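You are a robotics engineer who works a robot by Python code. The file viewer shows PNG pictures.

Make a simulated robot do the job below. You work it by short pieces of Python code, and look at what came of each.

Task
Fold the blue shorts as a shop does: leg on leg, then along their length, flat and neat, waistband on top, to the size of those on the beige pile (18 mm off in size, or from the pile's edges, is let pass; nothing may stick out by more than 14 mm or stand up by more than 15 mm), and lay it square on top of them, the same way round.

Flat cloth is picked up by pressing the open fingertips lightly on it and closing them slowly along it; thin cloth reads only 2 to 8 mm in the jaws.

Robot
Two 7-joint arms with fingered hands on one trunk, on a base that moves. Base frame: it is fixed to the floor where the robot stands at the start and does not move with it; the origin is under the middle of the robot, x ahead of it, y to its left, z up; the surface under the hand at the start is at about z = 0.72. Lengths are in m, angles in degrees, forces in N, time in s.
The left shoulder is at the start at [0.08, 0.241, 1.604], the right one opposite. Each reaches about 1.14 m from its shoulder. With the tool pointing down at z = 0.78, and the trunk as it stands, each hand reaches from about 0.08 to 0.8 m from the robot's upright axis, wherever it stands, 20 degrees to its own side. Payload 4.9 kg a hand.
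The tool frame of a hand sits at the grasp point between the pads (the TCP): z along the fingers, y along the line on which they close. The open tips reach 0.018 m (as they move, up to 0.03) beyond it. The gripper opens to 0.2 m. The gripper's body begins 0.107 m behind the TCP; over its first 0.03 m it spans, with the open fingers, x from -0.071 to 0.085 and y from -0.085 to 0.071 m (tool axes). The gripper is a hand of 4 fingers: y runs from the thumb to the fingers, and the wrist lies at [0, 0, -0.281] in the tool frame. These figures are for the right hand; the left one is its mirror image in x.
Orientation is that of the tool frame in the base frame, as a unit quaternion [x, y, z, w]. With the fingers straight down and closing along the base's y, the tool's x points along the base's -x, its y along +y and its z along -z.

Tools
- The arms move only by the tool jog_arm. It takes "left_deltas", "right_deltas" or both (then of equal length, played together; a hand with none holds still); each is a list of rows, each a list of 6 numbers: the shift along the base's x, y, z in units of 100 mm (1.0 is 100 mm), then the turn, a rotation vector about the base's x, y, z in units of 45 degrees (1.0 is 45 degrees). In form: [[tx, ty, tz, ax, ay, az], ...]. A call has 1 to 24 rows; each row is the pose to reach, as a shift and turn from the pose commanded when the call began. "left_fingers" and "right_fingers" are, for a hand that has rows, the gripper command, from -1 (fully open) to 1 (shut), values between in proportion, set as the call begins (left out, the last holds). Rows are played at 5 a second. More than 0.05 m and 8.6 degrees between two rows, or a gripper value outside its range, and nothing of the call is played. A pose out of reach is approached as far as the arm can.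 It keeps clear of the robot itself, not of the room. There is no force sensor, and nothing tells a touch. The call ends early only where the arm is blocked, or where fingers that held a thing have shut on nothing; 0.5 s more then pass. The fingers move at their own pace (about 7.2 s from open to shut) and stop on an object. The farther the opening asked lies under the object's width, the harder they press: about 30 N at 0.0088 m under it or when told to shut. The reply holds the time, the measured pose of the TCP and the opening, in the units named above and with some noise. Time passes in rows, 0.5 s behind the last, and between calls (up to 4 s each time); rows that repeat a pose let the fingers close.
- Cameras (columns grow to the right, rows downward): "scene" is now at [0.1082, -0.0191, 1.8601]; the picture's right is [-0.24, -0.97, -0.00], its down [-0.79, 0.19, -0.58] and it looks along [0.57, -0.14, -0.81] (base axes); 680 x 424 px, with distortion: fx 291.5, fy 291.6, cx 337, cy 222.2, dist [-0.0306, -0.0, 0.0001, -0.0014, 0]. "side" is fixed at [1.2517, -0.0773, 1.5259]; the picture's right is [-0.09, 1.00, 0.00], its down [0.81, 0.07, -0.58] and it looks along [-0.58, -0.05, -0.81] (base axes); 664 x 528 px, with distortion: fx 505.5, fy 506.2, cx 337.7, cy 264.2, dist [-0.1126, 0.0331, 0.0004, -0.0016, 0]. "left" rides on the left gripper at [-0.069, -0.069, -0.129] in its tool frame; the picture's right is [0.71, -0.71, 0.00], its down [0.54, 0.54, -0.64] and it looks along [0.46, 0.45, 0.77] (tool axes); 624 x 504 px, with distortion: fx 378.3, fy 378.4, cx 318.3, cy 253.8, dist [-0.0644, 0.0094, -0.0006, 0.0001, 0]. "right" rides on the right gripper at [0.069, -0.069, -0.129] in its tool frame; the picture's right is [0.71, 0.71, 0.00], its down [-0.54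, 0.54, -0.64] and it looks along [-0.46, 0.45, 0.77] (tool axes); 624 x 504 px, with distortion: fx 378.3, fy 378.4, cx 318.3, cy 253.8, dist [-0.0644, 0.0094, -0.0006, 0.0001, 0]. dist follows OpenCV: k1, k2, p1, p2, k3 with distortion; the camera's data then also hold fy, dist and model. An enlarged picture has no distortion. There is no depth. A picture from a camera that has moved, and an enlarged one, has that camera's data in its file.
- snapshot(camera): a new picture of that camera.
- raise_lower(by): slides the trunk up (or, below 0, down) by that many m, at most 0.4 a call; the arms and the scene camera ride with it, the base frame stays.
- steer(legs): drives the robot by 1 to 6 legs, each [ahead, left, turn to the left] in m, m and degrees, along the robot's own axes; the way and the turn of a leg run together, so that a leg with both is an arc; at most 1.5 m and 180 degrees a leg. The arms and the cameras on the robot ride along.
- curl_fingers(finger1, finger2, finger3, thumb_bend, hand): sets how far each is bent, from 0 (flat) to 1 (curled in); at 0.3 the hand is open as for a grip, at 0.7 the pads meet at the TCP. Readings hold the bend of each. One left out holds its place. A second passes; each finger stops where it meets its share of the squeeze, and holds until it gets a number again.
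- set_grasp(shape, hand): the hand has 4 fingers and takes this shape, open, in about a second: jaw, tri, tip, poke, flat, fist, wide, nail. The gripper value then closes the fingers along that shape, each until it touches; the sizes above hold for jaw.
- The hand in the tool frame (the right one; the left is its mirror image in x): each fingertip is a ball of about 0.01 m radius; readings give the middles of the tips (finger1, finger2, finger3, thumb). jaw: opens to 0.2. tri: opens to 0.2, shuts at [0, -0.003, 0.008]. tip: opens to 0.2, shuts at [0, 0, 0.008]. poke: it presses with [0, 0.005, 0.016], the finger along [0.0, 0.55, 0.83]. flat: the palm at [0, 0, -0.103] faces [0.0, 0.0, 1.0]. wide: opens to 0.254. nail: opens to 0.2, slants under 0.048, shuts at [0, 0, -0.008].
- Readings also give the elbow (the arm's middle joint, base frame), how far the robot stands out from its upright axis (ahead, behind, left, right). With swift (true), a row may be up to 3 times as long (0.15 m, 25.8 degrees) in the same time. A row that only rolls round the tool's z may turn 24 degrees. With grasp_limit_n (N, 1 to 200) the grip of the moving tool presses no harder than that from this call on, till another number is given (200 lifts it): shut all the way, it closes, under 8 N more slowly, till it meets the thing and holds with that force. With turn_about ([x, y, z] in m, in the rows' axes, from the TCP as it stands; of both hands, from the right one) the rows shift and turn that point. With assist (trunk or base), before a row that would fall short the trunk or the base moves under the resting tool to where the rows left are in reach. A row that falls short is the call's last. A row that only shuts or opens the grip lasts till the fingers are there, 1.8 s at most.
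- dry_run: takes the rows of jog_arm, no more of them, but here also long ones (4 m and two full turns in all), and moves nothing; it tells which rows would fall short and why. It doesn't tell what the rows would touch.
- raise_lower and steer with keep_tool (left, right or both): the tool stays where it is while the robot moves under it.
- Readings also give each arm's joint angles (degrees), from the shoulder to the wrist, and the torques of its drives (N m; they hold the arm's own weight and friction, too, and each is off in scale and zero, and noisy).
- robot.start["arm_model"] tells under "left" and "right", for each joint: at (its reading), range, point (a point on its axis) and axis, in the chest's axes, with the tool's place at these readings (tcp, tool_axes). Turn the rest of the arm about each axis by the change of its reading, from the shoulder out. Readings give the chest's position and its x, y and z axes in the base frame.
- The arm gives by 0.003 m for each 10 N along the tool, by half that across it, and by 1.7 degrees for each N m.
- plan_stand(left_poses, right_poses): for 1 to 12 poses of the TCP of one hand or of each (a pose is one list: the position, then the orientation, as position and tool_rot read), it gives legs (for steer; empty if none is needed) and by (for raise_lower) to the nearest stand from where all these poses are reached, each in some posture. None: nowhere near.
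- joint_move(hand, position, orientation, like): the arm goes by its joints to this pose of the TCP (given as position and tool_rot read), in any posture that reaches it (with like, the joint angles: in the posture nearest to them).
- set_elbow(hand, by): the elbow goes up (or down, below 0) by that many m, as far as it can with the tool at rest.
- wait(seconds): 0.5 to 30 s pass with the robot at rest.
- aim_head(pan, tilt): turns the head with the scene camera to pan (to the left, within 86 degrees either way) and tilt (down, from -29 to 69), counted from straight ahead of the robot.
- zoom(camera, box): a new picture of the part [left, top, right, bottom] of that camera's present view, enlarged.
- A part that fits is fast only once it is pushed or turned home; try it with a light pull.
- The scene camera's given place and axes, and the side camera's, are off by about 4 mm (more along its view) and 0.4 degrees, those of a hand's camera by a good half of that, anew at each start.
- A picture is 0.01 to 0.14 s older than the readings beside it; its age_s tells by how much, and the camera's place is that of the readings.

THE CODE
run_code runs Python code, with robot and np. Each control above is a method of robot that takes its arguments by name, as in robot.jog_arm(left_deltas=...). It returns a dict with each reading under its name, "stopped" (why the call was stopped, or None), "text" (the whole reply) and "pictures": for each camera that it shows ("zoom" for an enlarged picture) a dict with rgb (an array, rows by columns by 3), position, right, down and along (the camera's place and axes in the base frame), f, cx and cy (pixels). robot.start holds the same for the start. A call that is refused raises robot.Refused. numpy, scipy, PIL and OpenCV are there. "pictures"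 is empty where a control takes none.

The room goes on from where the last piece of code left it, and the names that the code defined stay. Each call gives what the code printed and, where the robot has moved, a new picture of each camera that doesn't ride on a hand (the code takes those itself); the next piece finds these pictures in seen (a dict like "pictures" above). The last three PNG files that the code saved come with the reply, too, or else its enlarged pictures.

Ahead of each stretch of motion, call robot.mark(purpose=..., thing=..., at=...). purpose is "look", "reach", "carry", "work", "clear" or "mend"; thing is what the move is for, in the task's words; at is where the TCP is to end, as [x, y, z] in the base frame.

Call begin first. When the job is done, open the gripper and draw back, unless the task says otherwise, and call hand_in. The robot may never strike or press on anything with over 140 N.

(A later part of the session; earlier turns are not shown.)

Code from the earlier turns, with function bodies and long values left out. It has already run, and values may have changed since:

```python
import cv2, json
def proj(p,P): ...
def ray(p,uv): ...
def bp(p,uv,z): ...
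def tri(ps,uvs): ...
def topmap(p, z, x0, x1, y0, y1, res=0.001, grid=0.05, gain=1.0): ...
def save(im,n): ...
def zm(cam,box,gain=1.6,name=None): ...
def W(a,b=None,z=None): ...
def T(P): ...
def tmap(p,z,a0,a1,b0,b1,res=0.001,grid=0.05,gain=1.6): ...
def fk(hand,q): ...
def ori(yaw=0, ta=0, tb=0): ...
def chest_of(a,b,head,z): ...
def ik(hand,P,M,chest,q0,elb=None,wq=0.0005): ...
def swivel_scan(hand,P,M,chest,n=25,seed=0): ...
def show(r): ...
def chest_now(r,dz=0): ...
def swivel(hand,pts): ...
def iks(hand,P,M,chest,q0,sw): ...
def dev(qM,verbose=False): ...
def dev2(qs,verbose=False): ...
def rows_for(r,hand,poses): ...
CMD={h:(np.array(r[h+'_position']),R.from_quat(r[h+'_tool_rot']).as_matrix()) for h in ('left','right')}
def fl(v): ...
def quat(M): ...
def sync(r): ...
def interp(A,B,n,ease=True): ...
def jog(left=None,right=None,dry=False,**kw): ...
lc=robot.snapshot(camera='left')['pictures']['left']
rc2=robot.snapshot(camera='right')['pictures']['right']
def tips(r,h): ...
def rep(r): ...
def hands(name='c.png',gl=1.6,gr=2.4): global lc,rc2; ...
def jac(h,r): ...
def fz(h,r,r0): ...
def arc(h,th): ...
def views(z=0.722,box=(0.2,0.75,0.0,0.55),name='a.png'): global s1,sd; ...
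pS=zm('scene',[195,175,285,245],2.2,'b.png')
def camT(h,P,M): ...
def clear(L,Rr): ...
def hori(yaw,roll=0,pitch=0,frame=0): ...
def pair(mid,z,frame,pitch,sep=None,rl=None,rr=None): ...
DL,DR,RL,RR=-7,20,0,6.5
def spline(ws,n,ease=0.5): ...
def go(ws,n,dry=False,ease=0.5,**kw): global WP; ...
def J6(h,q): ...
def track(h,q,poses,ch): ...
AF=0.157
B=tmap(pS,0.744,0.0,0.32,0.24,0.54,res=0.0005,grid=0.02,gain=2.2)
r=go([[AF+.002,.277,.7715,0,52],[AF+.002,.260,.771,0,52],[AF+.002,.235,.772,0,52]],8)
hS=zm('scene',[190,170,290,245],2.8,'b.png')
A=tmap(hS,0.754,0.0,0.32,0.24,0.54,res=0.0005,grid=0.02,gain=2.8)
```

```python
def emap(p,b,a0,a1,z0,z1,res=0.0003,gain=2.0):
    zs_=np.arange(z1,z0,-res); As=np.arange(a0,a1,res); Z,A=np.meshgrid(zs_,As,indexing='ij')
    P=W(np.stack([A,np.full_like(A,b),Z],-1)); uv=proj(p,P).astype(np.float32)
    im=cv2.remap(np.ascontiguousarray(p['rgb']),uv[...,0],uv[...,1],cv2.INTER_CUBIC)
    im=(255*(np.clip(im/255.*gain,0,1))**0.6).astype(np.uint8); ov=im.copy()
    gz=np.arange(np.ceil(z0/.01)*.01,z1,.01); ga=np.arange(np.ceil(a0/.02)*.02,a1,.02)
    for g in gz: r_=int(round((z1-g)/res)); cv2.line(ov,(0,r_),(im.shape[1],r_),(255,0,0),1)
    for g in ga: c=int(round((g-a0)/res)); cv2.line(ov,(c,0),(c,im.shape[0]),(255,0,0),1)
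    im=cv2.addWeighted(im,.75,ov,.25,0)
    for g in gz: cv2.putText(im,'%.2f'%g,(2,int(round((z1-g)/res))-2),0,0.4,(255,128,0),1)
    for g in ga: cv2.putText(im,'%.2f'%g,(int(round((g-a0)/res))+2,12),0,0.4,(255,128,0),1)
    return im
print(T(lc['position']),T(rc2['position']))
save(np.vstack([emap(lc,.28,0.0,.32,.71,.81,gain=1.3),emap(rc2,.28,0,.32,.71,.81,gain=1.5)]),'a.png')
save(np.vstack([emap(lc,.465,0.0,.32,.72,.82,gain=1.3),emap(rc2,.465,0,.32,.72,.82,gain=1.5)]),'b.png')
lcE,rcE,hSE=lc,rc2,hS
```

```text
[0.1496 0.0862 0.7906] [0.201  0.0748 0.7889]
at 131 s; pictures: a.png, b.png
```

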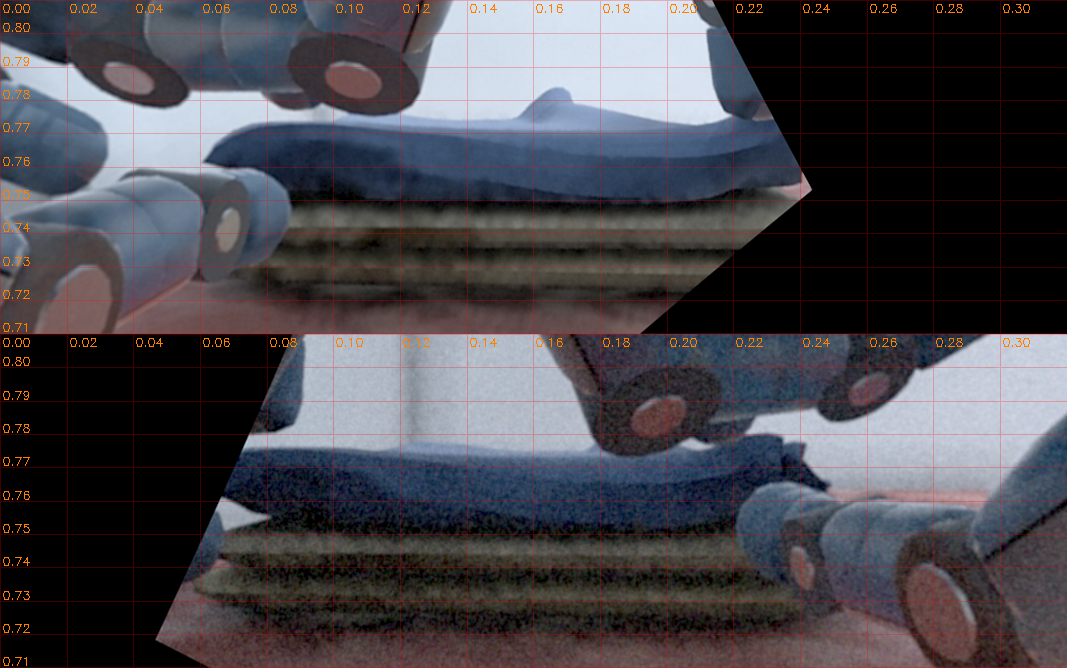

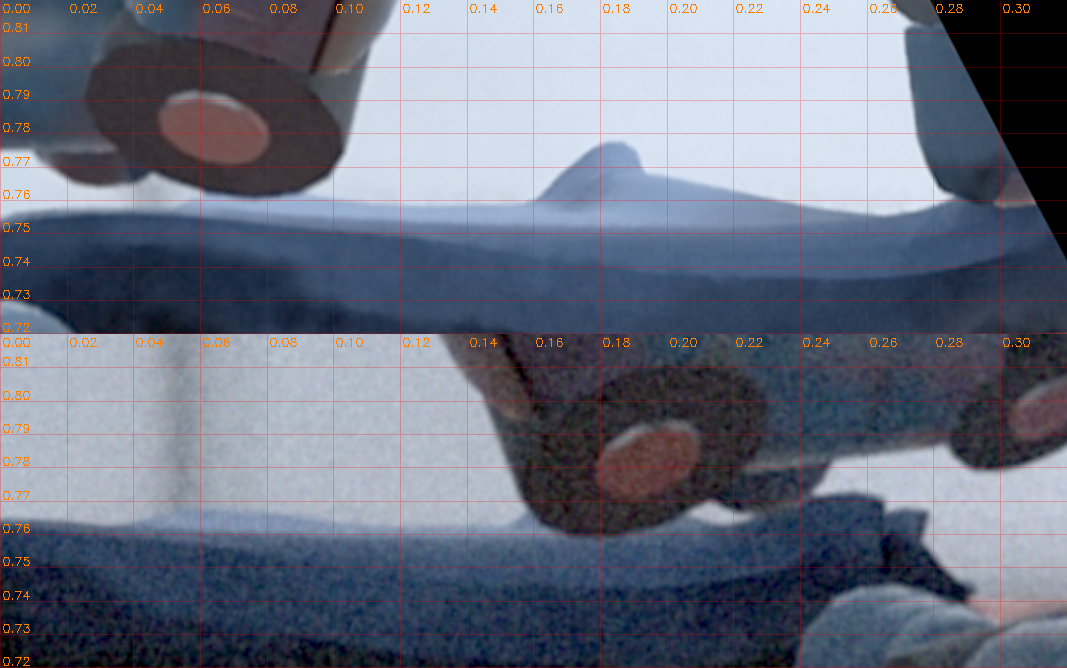

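```python
r=robot.curl_fingers(hand='left',finger2=0.595,thumb_bend=0.595) if False else r
robot.mark(purpose='reach',thing='blue shorts',at=fl(W(.11,.29,.77)))
R1=(W(.31,.21,.83),hori(DR,RR,42,0)); R2=(W(.62,.12,.92),hori(DR,0,12,0))
L1=(W(.098,.228,.812),hori(DL,0,40,0)); L2=(W(.115,.275,.815),hori(90,0,0,0))
pr=interp(CMD['right'],R1,5,False)+interp(R1,R2,14)
pl=interp(CMD['left'],L1,5,False)+interp(L1,L2,14)
print([float(clear(a,b)[0][0]) for a,b in zip(pl,pr)])
for q,e,s in track('left',r['left_joint angles'],pl,chest_now(r))[2::4]: print(np.round(q),np.round(e,3),round(s))
t=jog(left=pl,right=pr,dry=True)['text']; print(t)
if t.startswith('every'):
    r=jog(left=pl,right=pr); show(r)
    r=robot.curl_fingers(hand='left',finger2=0.595,thumb_bend=0.595)
    hands(gl=1.8,gr=2.0); hS=zm('scene',[190,170,290,245],2.8,'b.png')
    A=tmap(hS,0.762,0.0,0.32,0.22,0.52,res=0.0005,grid=0.02,gain=2.8); save(np.hstack([A,tmap(lc,0.762,0.0,0.32,0.22,0.52,res=0.0005,grid=0.02,gain=2)]),'a.png')
```

```text
[0.0273, 0.0426, 0.058, 0.0734, 0.0886, 0.0952, 0.0986, 0.1052, 0.1165, 0.1337, 0.1574, 0.1871, 0.2216, 0.2592, 0.2979, 0.3356, 0.3679, 0.3903, 0.4077]
[ 75.  29. -83.  97.  40. -56. -23.] [ 0.208 -0.365  0.962] 35
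[ 67.  30. -78.  99.  33. -67.  -5.] [ 0.195 -0.337  0.971] 35
[ 51.  32. -67.  95.  23. -82.  30.] [ 0.194 -0.269  0.983] 33
[ 34.  39. -54.  82.  26. -96.  63.] [ 0.189 -0.185  1.02 ] 33
[  25.   44.  -46.   68.   30. -101.   82.] [ 0.192 -0.13   1.053] 32
every row is in reach
left fingertips at the last pose, as now bent (base frame): [[1.152, 0.182, 0.871], [1.188, 0.2, 0.806], [1.13, 0.191, 0.806], [1.173, 0.163, 0.806]]
right fingertips at the last pose, as now bent (base frame): [[0.829, -0.259, 0.978], [0.872, -0.239, 0.918], [0.834, -0.377, 0.94], [0.835, -0.238, 0.911]]
Traceback (most recent call last):
  File "code68", line 12, in <module>
    r=jog(left=pl,right=pr); show(r)
  File "code20", line 14, in jog
    rr=robot.jog_arm(**args,**kw)
Refused: row 11 steps farther than a row can; nothing moved
at 131 s; pictures: scene, side
```

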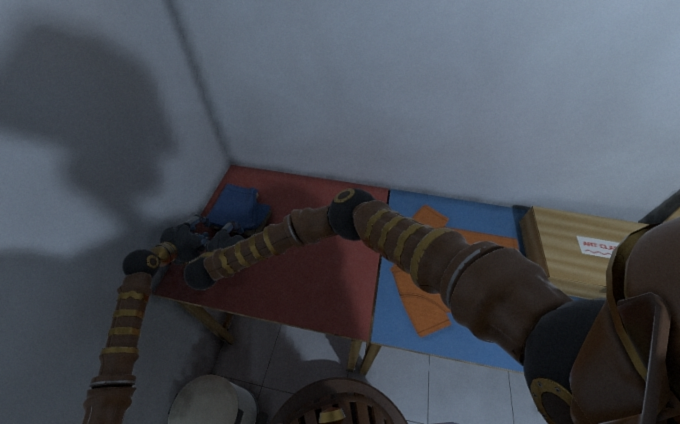

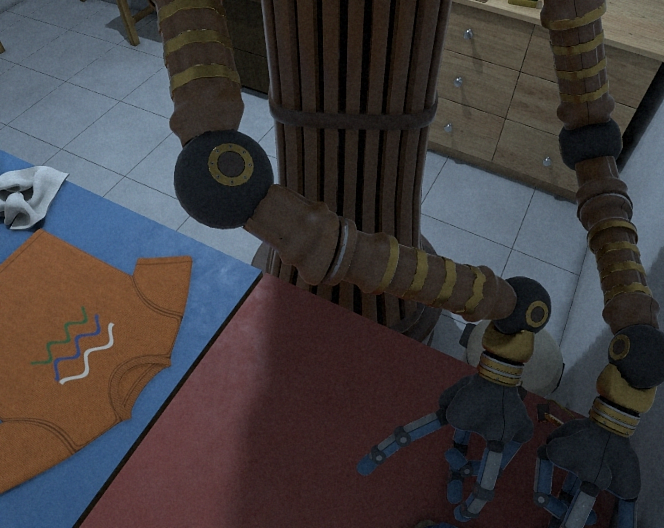

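```python
pr=interp(CMD['right'],R1,5,False)+interp(R1,R2,17)
pl=interp(CMD['left'],L1,5,False)+interp(L1,L2,17)
r=jog(left=pl,right=pr); show(r)
r=robot.curl_fingers(hand='left',finger2=0.595,thumb_bend=0.595)
hands(gl=1.8,gr=2.0); hS=zm('scene',[190,170,290,245],2.8,'b.png')
A=tmap(hS,0.762,0.0,0.32,0.22,0.52,res=0.0005,grid=0.02,gain=2.8); save(np.hstack([A,tmap(lc,0.762,0.0,0.32,0.22,0.52,res=0.0005,grid=0.02,gain=2)]),'a.png')
```

```text
left T [0.1152 0.2759 0.8152] gap 0.0563 q [25.5, 43.9, -45.5, 69.4, 30.3, -101.4, 82.0] elb [ 0.1948 -0.1333  1.051 ]
right T [0.6201 0.1198 0.9193] gap 0.0546 q [47.8, 71.3, -110.5, 141.7, 51.8, -99.0, 100.5] elb [0.9927 0.2431 1.196 ]
stopped None clock 136.4 base [0.3969, -0.1286, 3.1] chest [0.4028, -0.126, 1.3527]
at 138 s; pictures: scene, side, c.png, b.png, a.png
```

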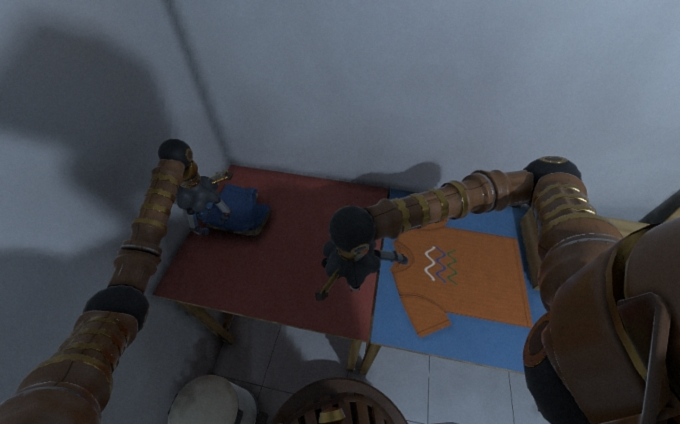

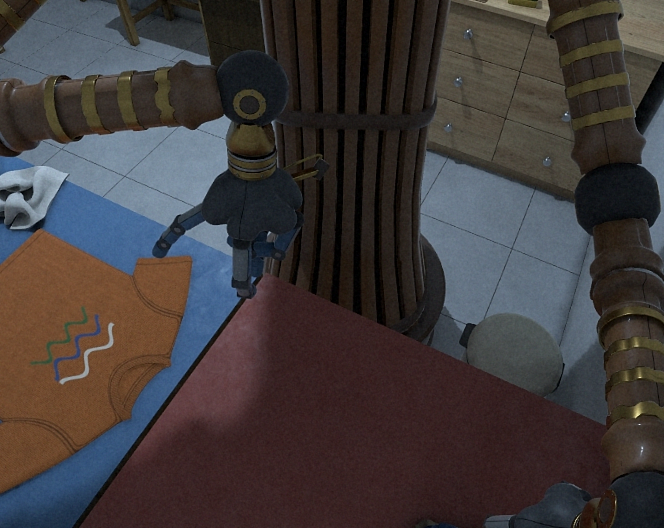

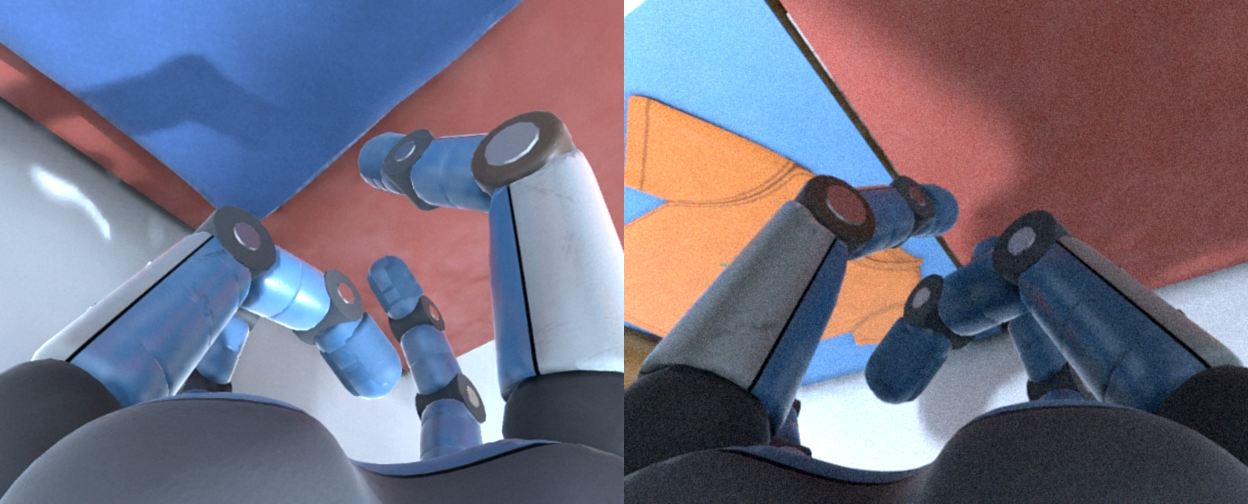

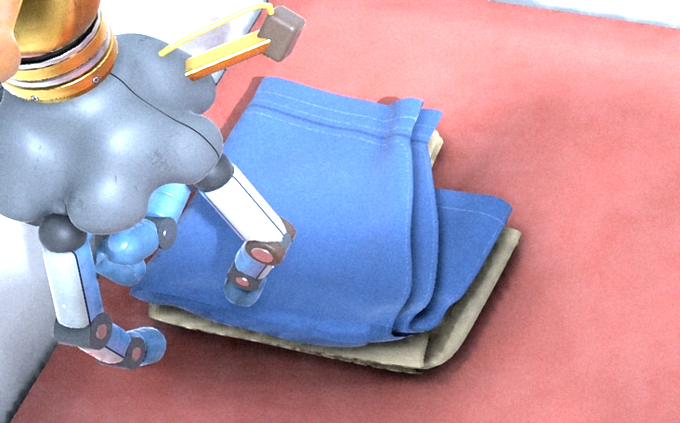

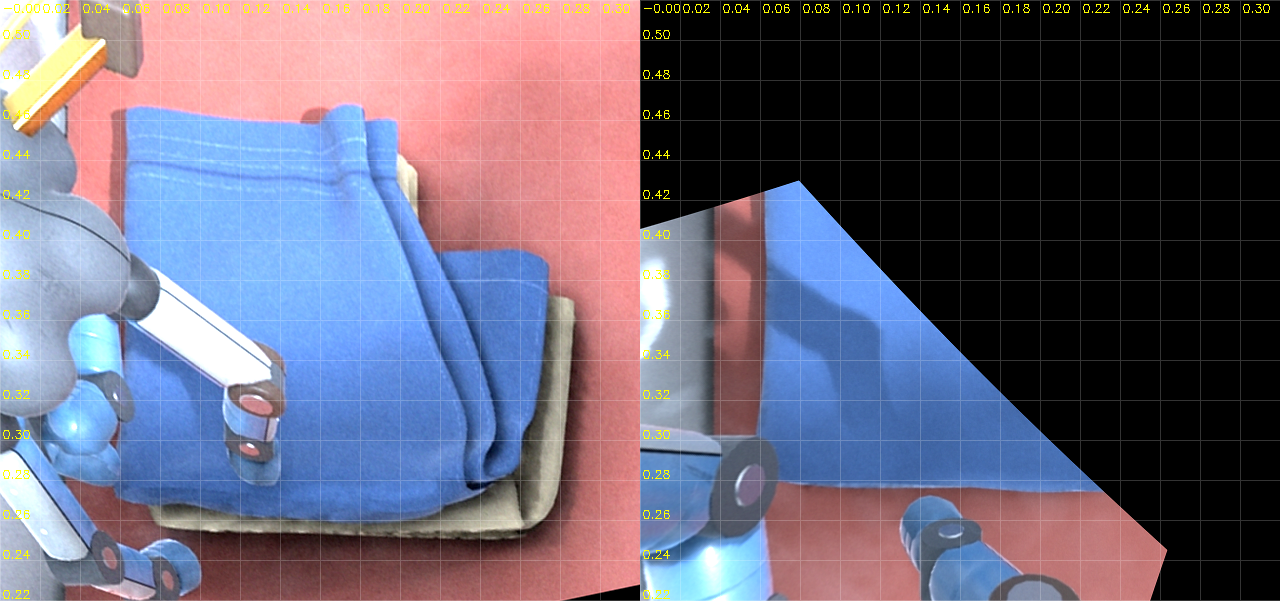

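```python
robot.mark(purpose='work',thing='blue shorts',at=fl(W(.114,.291,.77)))
MP=hori(90,0,0,0)
r=jog(left=interp(CMD['left'],(W(.114,.291,.795),MP),3,False)+[(W(.114,.291,z),MP) for z in (.787,.781,.776)]); r0=r; rep(r)
for z in (.772,.769,.766,.763):
    r=jog(left=[(W(.114,.291,z),MP)]); dz=r['left_position'][2]-z; f=fz('left',r,r0); print(z,round(dz,4),round(f,1),r['left_fingertips'])
    if dz>0.002 or f>8: break
ZP=z
hands(gl=1.8,gr=2.0); hS=zm('scene',[190,170,290,245],2.6,'b.png')
```

```text
left T [0.1134 0.291  0.7776] dz 0.0016 tq [-0.46, 30.3, 8.32, 9.49, 0.08, 0.14, -0.01] bend [1.0, 0.59, 0.54, 0.59] f2/th [0.0004, 0.0357, 0.0075] [0.0007, -0.036, 0.0075]
right T [0.6204 0.1196 0.9196] dz -0.0004 tq [0.24, 18.49, 12.81, 4.5, -0.46, -0.07, -0.09] bend [1.0, 0.62, 0.0, 0.7] f2/th [-0.0008, 0.0304, 0.0074] [-0.0005, -0.0082, 0.0068]
0.772 0.0038 3.8 [[0.0257, 0.0006, -0.0563], [0.0, 0.0362, 0.0074], [0.0506, 0.0002, 0.008], [0.0, -0.0343, 0.007]]
at 140 s; pictures: scene, side, c.png, b.png
```

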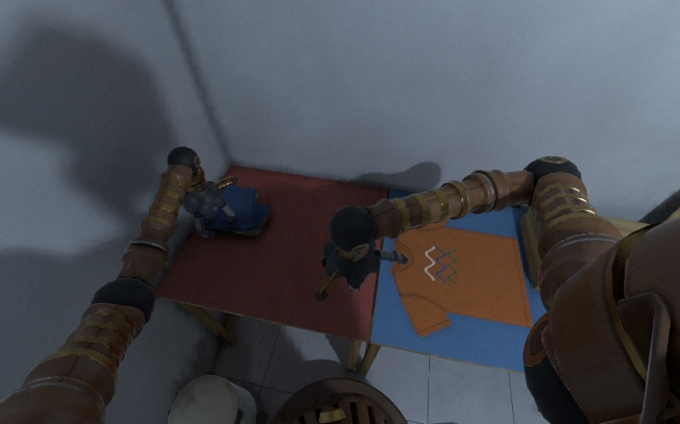

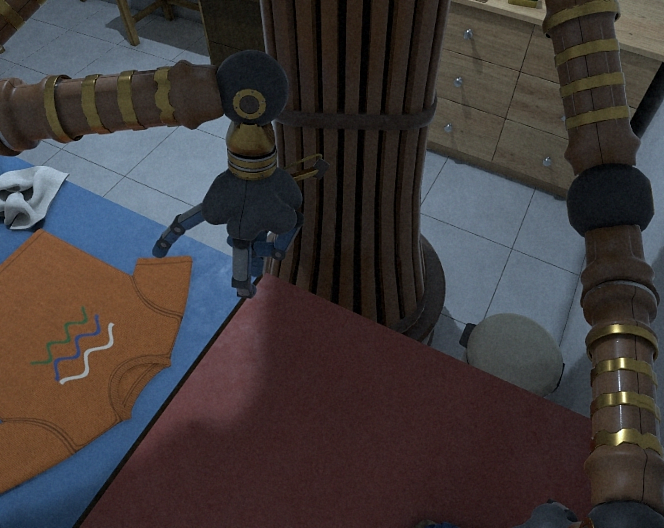

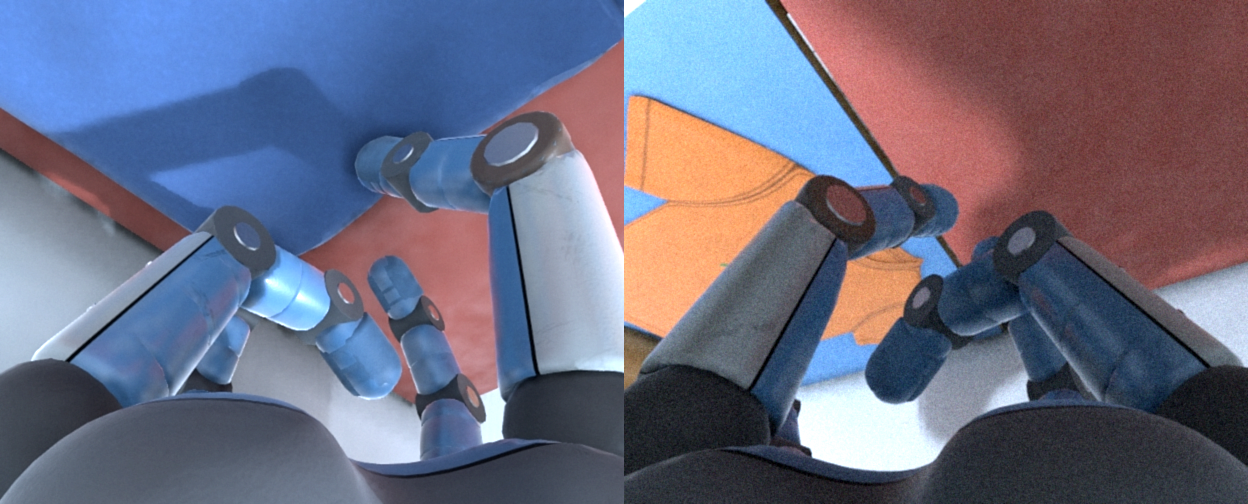

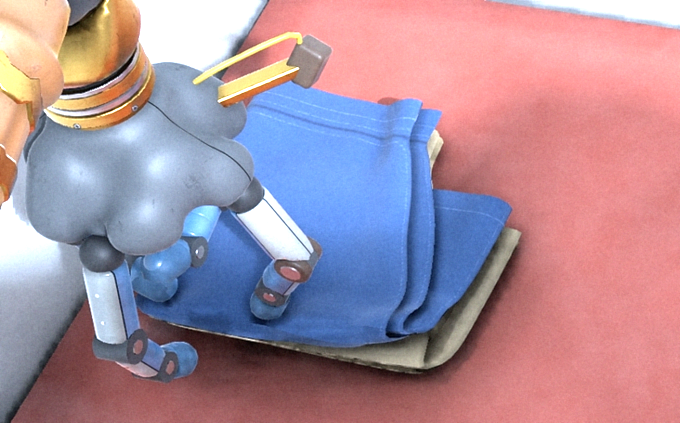

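```python
def hop(a0,b0,a1,b1,zp,zh=.803,M=None):
    M=MP if M is None else M
    pts=[(a0,b0,.785),(a0+.15*(a1-a0),b0+.15*(b1-b0),zh-.004),((a0+a1)/2,(b0+b1)/2,zh),(a0+.9*(a1-a0),b0+.9*(b1-b0),zh-.005),(a1,b1,.787),(a1,b1,.778),(a1,b1,zp),(a1,b1,zp)]
    return [(W(*p),M) for p in pts]
robot.mark(purpose='work',thing='blue shorts',at=fl(W(.196,.291,.772)))
r=jog(left=hop(.114,.291,.148,.290,.772)+hop(.148,.290,.196,.291,.772)); rep(r); show(r)
hands(gl=1.8,gr=2.0); hS=zm('scene',[190,170,290,245],2.6,'b.png')
```

```text
left T [0.195  0.2915 0.7756] dz 0.0036 tq [-1.11, 24.65, 7.13, 7.75, 0.22, 0.34, 0.0] bend [1.0, 0.6, 0.54, 0.59] f2/th [-0.0002, 0.0368, 0.0071] [-0.0002, -0.0371, 0.008]
right T [0.6205 0.1196 0.9193] dz -0.0007 tq [0.71, 19.07, 12.66, 5.43, -0.26, -0.12, -0.08] bend [1.0, 0.62, 0.0, 0.7] f2/th [-0.0008, 0.0304, 0.0074] [-0.0005, -0.0082, 0.0068]
left T [0.195  0.2915 0.7756] gap 0.0642 q [20.5, 40.8, -47.3, 69.6, 28.8, -98.4, 88.1] elb [ 0.2295 -0.1256  1.033 ]
right T [0.6205 0.1196 0.9193] gap 0.0546 q [47.8, 71.3, -110.5, 141.6, 51.9, -98.9, 100.4] elb [0.9927 0.2431 1.196 ]
stopped None clock 143.7 base [0.3969, -0.1285, 3.1] chest [0.4014, -0.1266, 1.3526]
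at 144 s; pictures: scene, side, c.png, b.png
```

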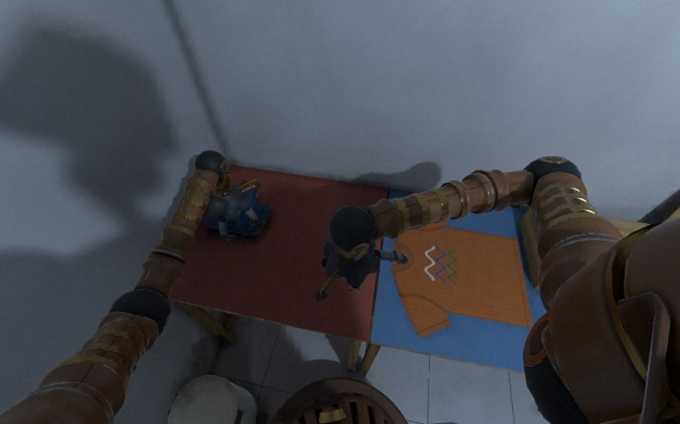

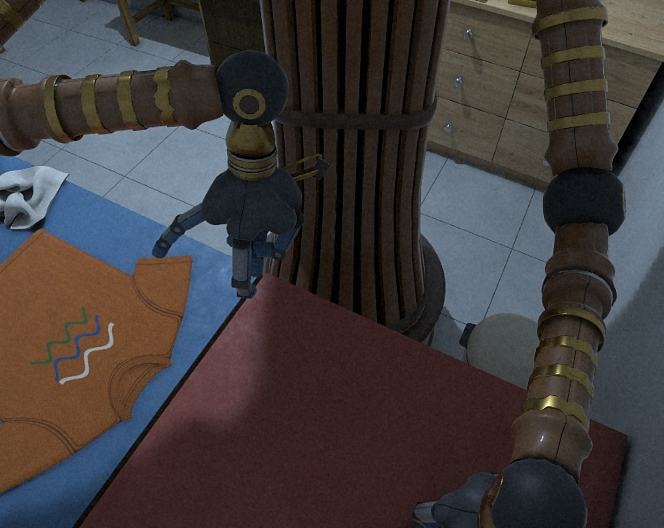

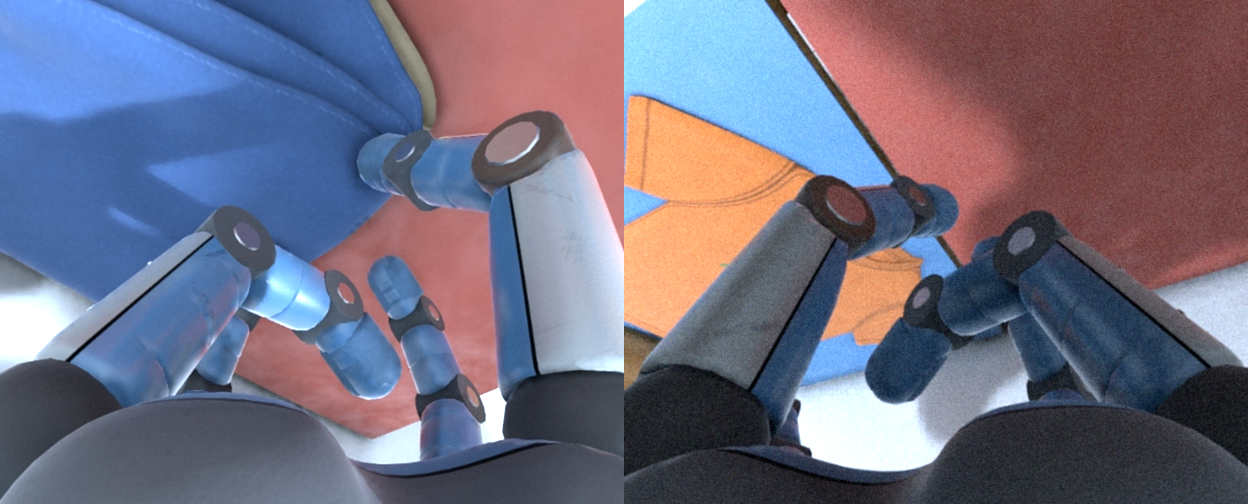

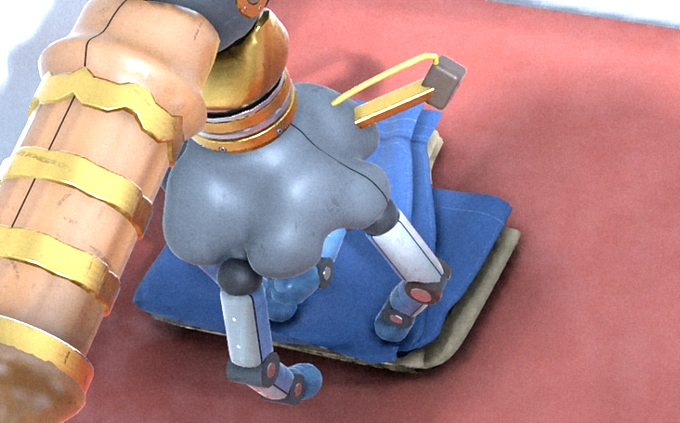

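```python
robot.mark(purpose='reach',thing='blue shorts',at=fl(W(.130,.455,.772)))
MW=hori(90,0,19,0)
u1=(W(.195,.293,.80),MP); u2=(W(.175,.34,.825),hori(90,0,5,0)); hv=(W(.130,.450,.80),MW)
print(jog(left=[u1,u2,hv,(W(.130,.455,.77),MW)],dry=True)['text'])
r=jog(left=interp(CMD['left'],u1,2,False)+interp(u1,u2,3,False))
r=robot.curl_fingers(hand='left',finger3=0.79,thumb_bend=0.615,finger2=0.595); print(r['left_bend'],r['left_fingertips'])
hands(gl=1.8,gr=2.0); hS=zm('scene',[190,170,290,245],2.6,'b.png')
save(tmap(lc,0.765,0.0,0.32,0.22,0.52,res=0.0004,grid=0.02,gain=2),'a.png')
```

```text
every row is in reach
left fingertips at the last pose, as now bent (base frame): [[1.298, 0.106, 0.815], [1.354, 0.123, 0.763], [1.296, 0.107, 0.745], [1.326, 0.055, 0.762]]
[1.0, 0.59, 0.68, 0.61] [[0.0257, 0.0006, -0.0563], [-0.0001, 0.037, 0.0078], [0.019, 0.0001, 0.0046], [0.0, -0.0319, 0.0075]]
at 146 s; pictures: scene, side, c.png, b.png, a.png
```

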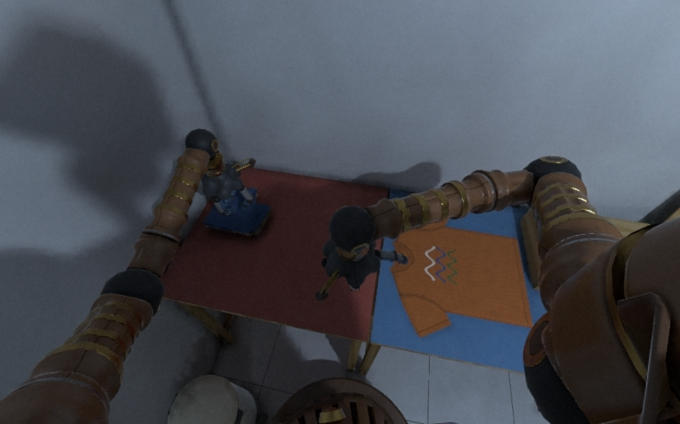

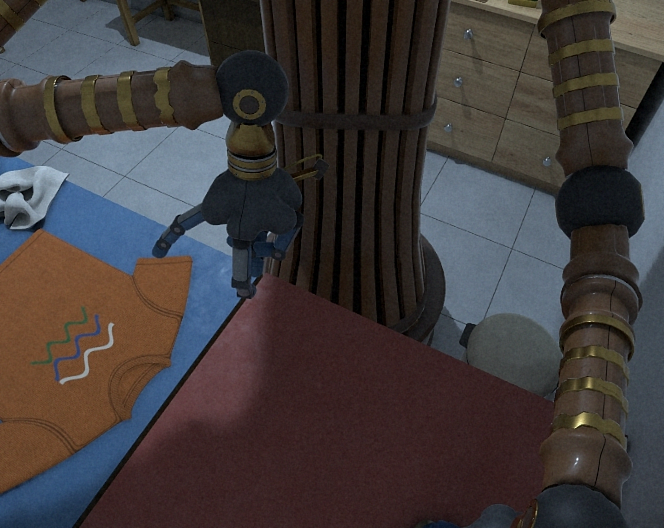

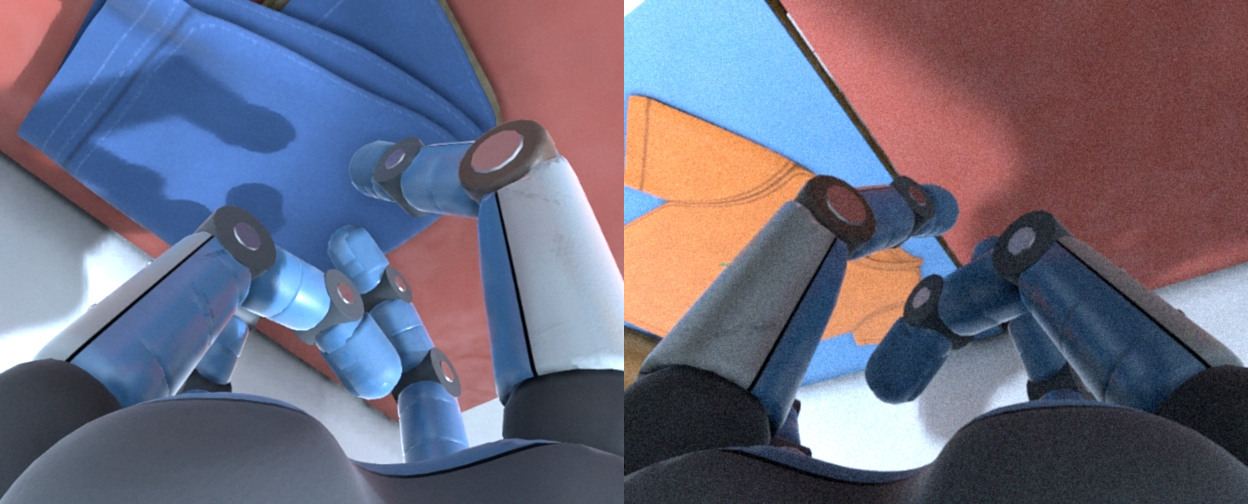

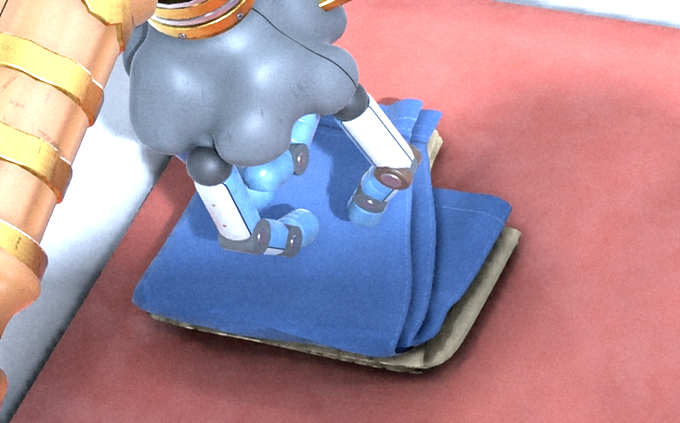

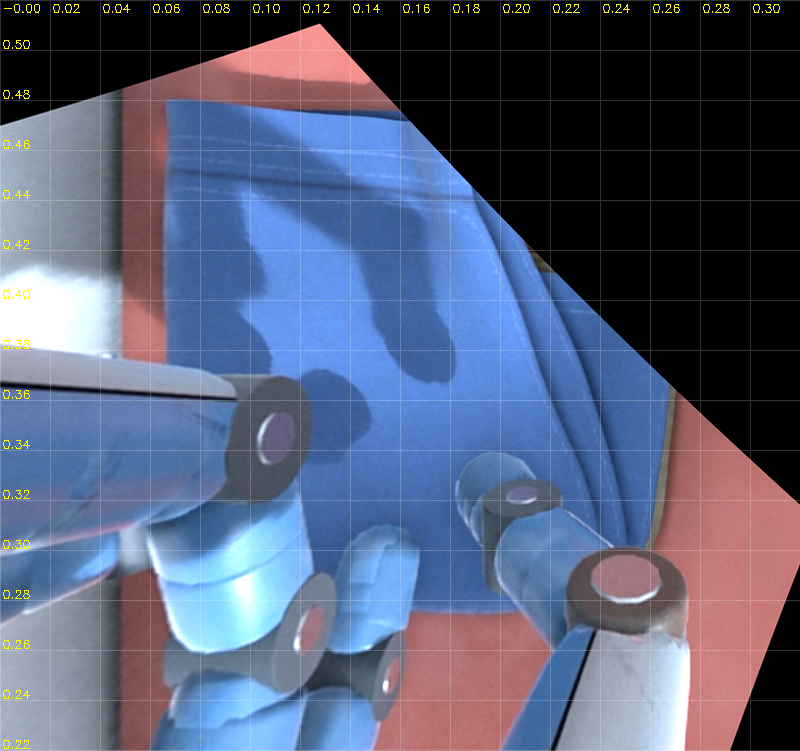

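```python
hv=(W(.126,.450,.795),MW)
r=jog(left=interp(CMD['left'],hv,7)); r0=r; rep(r); print(r['left_fingertips'],T(tips(r,'left'))); show(r)
tp=T(tips(r,'left'))
if tp[2,2]-tp[3,2]>0.006:
    r=jog(left=[(W(.126,.453,z),MW) for z in (.787,.780,.776)]); print(r['left_position'][2]-.776,fz('left',r,r0))
    for z in (.773,.7705,.768):
        r=jog(left=[(W(.126,.453,z),MW)]); dz=r['left_position'][2]-z; f=fz('left',r,r0); print(z,round(dz,4),round(f,1))
        if dz>0.0008 or f>4: break
    print(T(tips(r,'left')))
hands(gl=1.8,gr=2.0); hS=zm('scene',[190,160,290,235],2.6,'b.png')
```

```text
left T [0.1258 0.4508 0.7936] dz -0.0014 tq [0.0, 38.39, 7.18, 12.08, 0.14, 0.73, 0.11] bend [1.0, 0.59, 0.79, 0.61] f2/th [-0.0001, 0.037, 0.0078] [0.0, -0.0319, 0.0075]
right T [0.6205 0.1199 0.9193] dz -0.0007 tq [0.33, 18.97, 12.48, 5.05, -0.21, -0.14, -0.14] bend [1.0, 0.62, 0.0, 0.7] f2/th [-0.0008, 0.0304, 0.0074] [-0.0005, -0.0082, 0.0068]
[[0.0257, 0.0006, -0.0563], [-0.0001, 0.037, 0.0078], [-0.0082, 0.0001, -0.0065], [0.0, -0.0319, 0.0075]] [[0.1254 0.4081 0.8385]
 [0.0888 0.4532 0.7863]
 [0.1257 0.4564 0.8024]
 [0.1577 0.4533 0.7865]]
left T [0.1258 0.4508 0.7936] gap 0.0622 q [10.7, 53.4, -38.5, 41.5, 33.9, -69.4, 77.7] elb [ 0.2321 -0.0446  1.112 ]
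right T [0.6205 0.1199 0.9193] gap 0.0546 q [47.8, 71.3, -110.5, 141.8, 51.9, -99.1, 100.6] elb [0.9927 0.2431 1.195 ]
stopped None clock 148.5 base [0.3969, -0.1286, 3.1] chest [0.4032, -0.1265, 1.3521]
-0.0010000000000000009 2.9406034883055905
0.773 0.001 5.5
[[0.1249 0.4111 0.8187]
 [0.0884 0.4575 0.7669]
 [0.1252 0.4595 0.7828]
 [0.1572 0.4565 0.7669]]
at 151 s; pictures: scene, side, c.png, b.png
```

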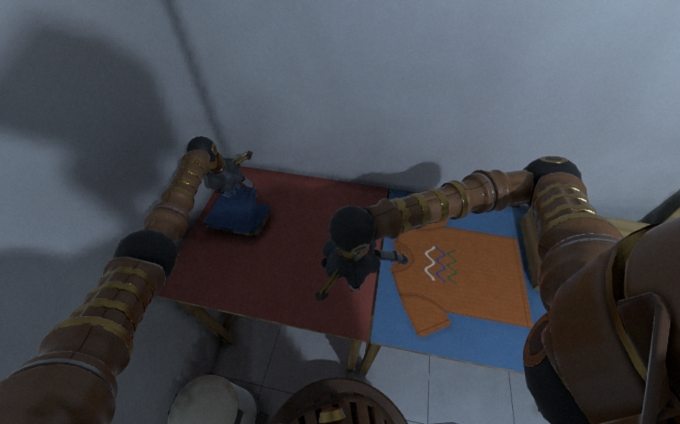

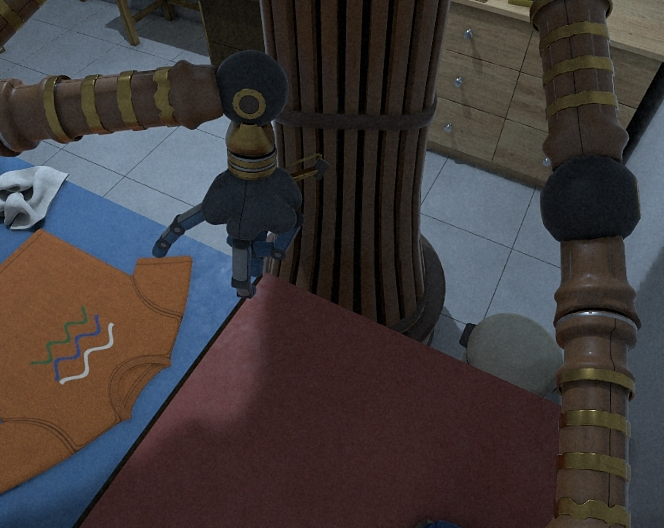

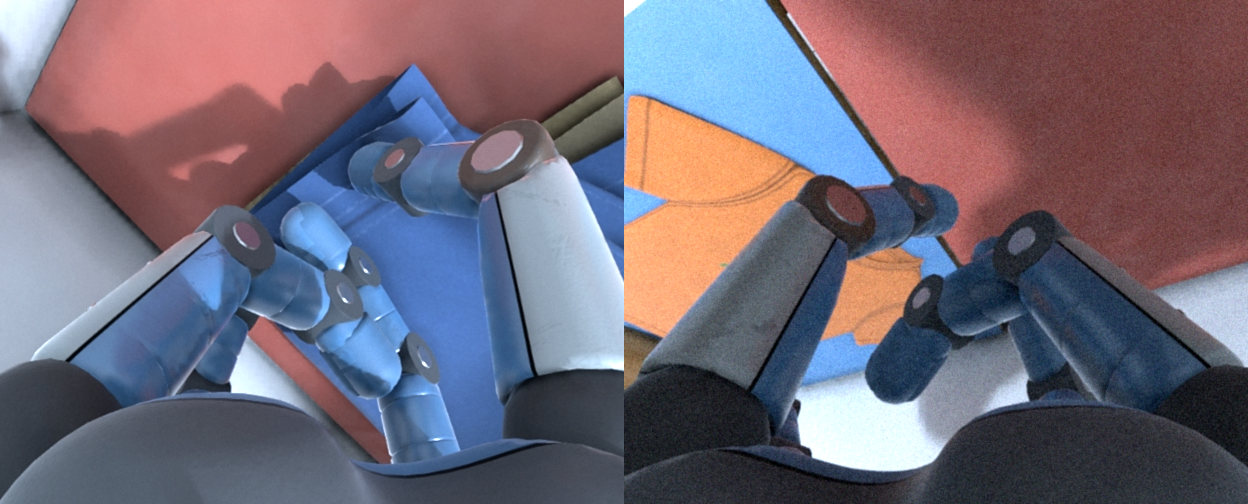

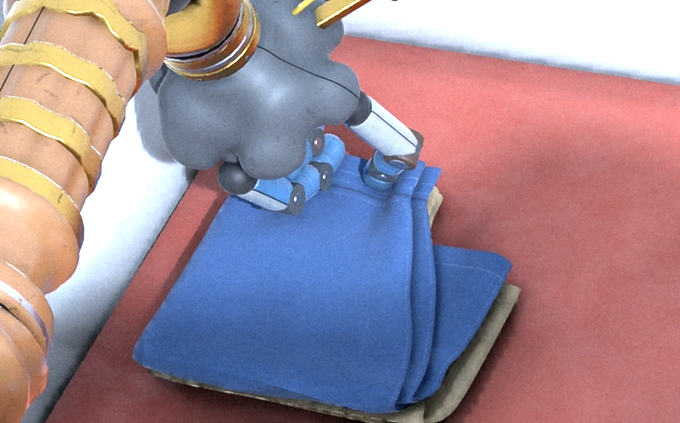

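```python
robot.mark(purpose='work',thing='blue shorts',at=fl(CMD['left'][0]))
for b in (0.56,0.505):
    r=robot.curl_fingers(hand='left',thumb_bend=b); print(r['left_bend'],T(tips(r,'left'))[[1,3]],fz('left',r,r0))
hands(gl=1.8,gr=2.0); hS=zm('scene',[190,160,290,235],2.6,'b.png')
save(tmap(lc,0.757,0.0,0.32,0.25,0.55,res=0.0004,grid=0.02,gain=1.8),'a.png')
```

```text
[1.0, 0.6, 0.79, 0.56] [[0.0888 0.4566 0.7679]
 [0.1665 0.4561 0.7668]] 5.22849248188406
[1.0, 0.61, 0.79, 0.51] [[0.0908 0.4566 0.7666]
 [0.1797 0.4551 0.7661]] 4.736271610516767
at 152 s; pictures: scene, side, c.png, b.png, a.png
```

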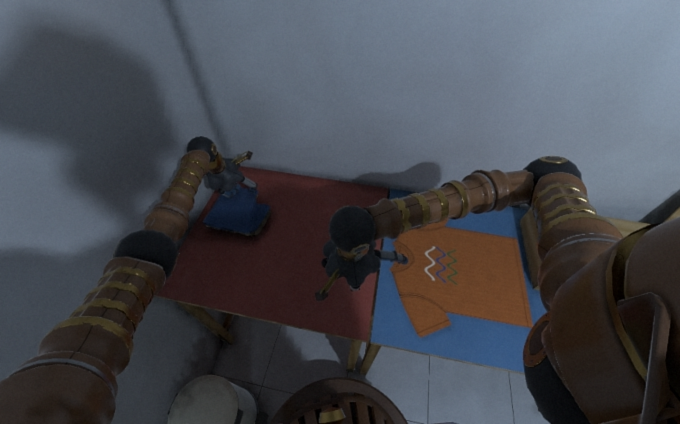

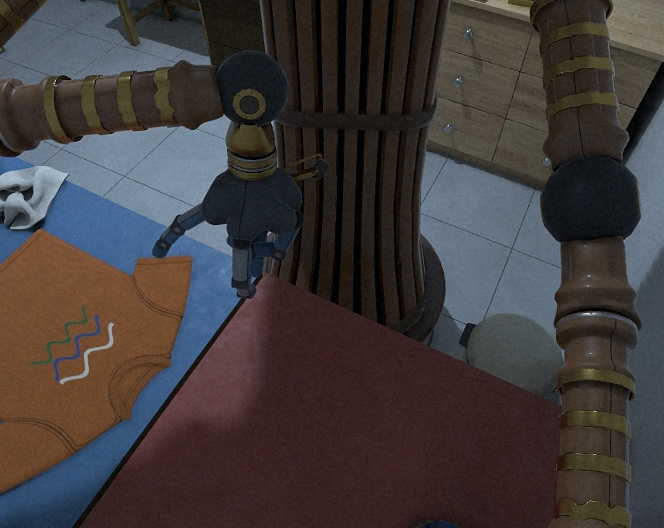

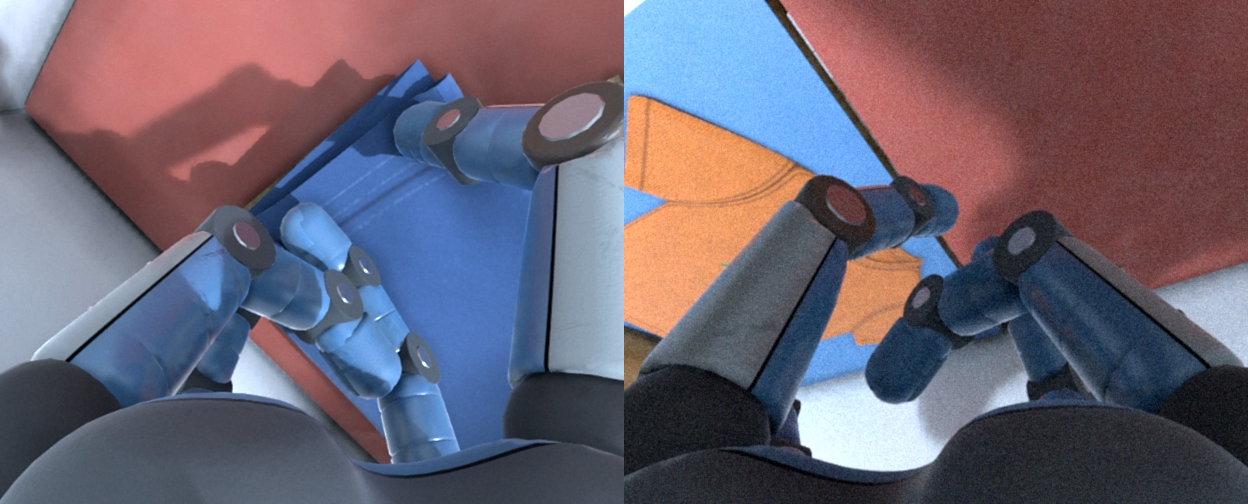

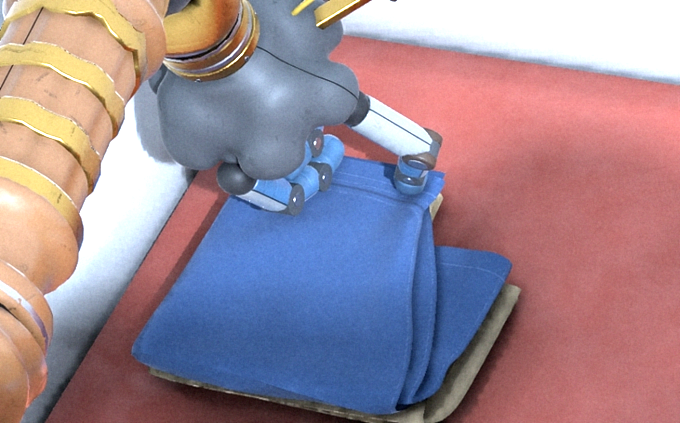

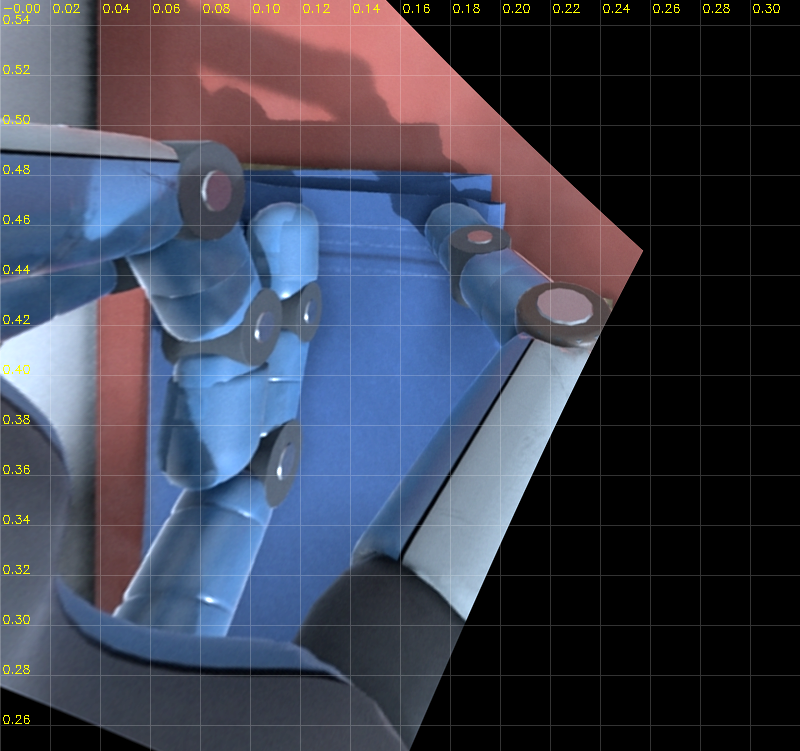

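```python
r=jog(left=[(W(.126,.453,.7705),MW),(W(.126,.453,.770),MW)]); print(fz('left',r,r0),T(tips(r,'left'))[[1,3]])
robot.mark(purpose='clear',thing='blue shorts',at=fl(W(.14,.36,.87)))
u1=(W(.126,.451,.795),MW); u2=(W(.14,.36,.87),hori(75,0,19,0))
r=jog(left=interp(CMD['left'],u1,3,False)+interp(u1,u2,6)); show(r)
hands(gl=1.6,gr=2.0); hS=zm('scene',[190,170,290,245],2.6,'b.png')
save(np.hstack([tmap(hS,0.762,0.0,0.32,0.22,0.52,res=0.0005,grid=0.02,gain=2.6),tmap(lc,0.762,0.0,0.32,0.22,0.52,res=0.0005,grid=0.02,gain=1.8)]),'a.png')
```

```text
7.284383561533817 [[0.091  0.4568 0.7657]
 [0.1799 0.4554 0.7654]]
left T [0.1397 0.3602 0.8694] gap 0.0771 q [26.2, 43.7, -46.1, 76.6, 32.8, -88.4, 71.0] elb [ 0.1932 -0.1372  1.049 ]
right T [0.6202 0.1198 0.9194] gap 0.0546 q [47.8, 71.3, -110.5, 141.7, 51.9, -99.0, 100.5] elb [0.9927 0.2431 1.196 ]
stopped None clock 155.9 base [0.3969, -0.1286, 3.1] chest [0.4027, -0.1261, 1.3524]
at 156 s; pictures: scene, side, c.png, b.png, a.png
```

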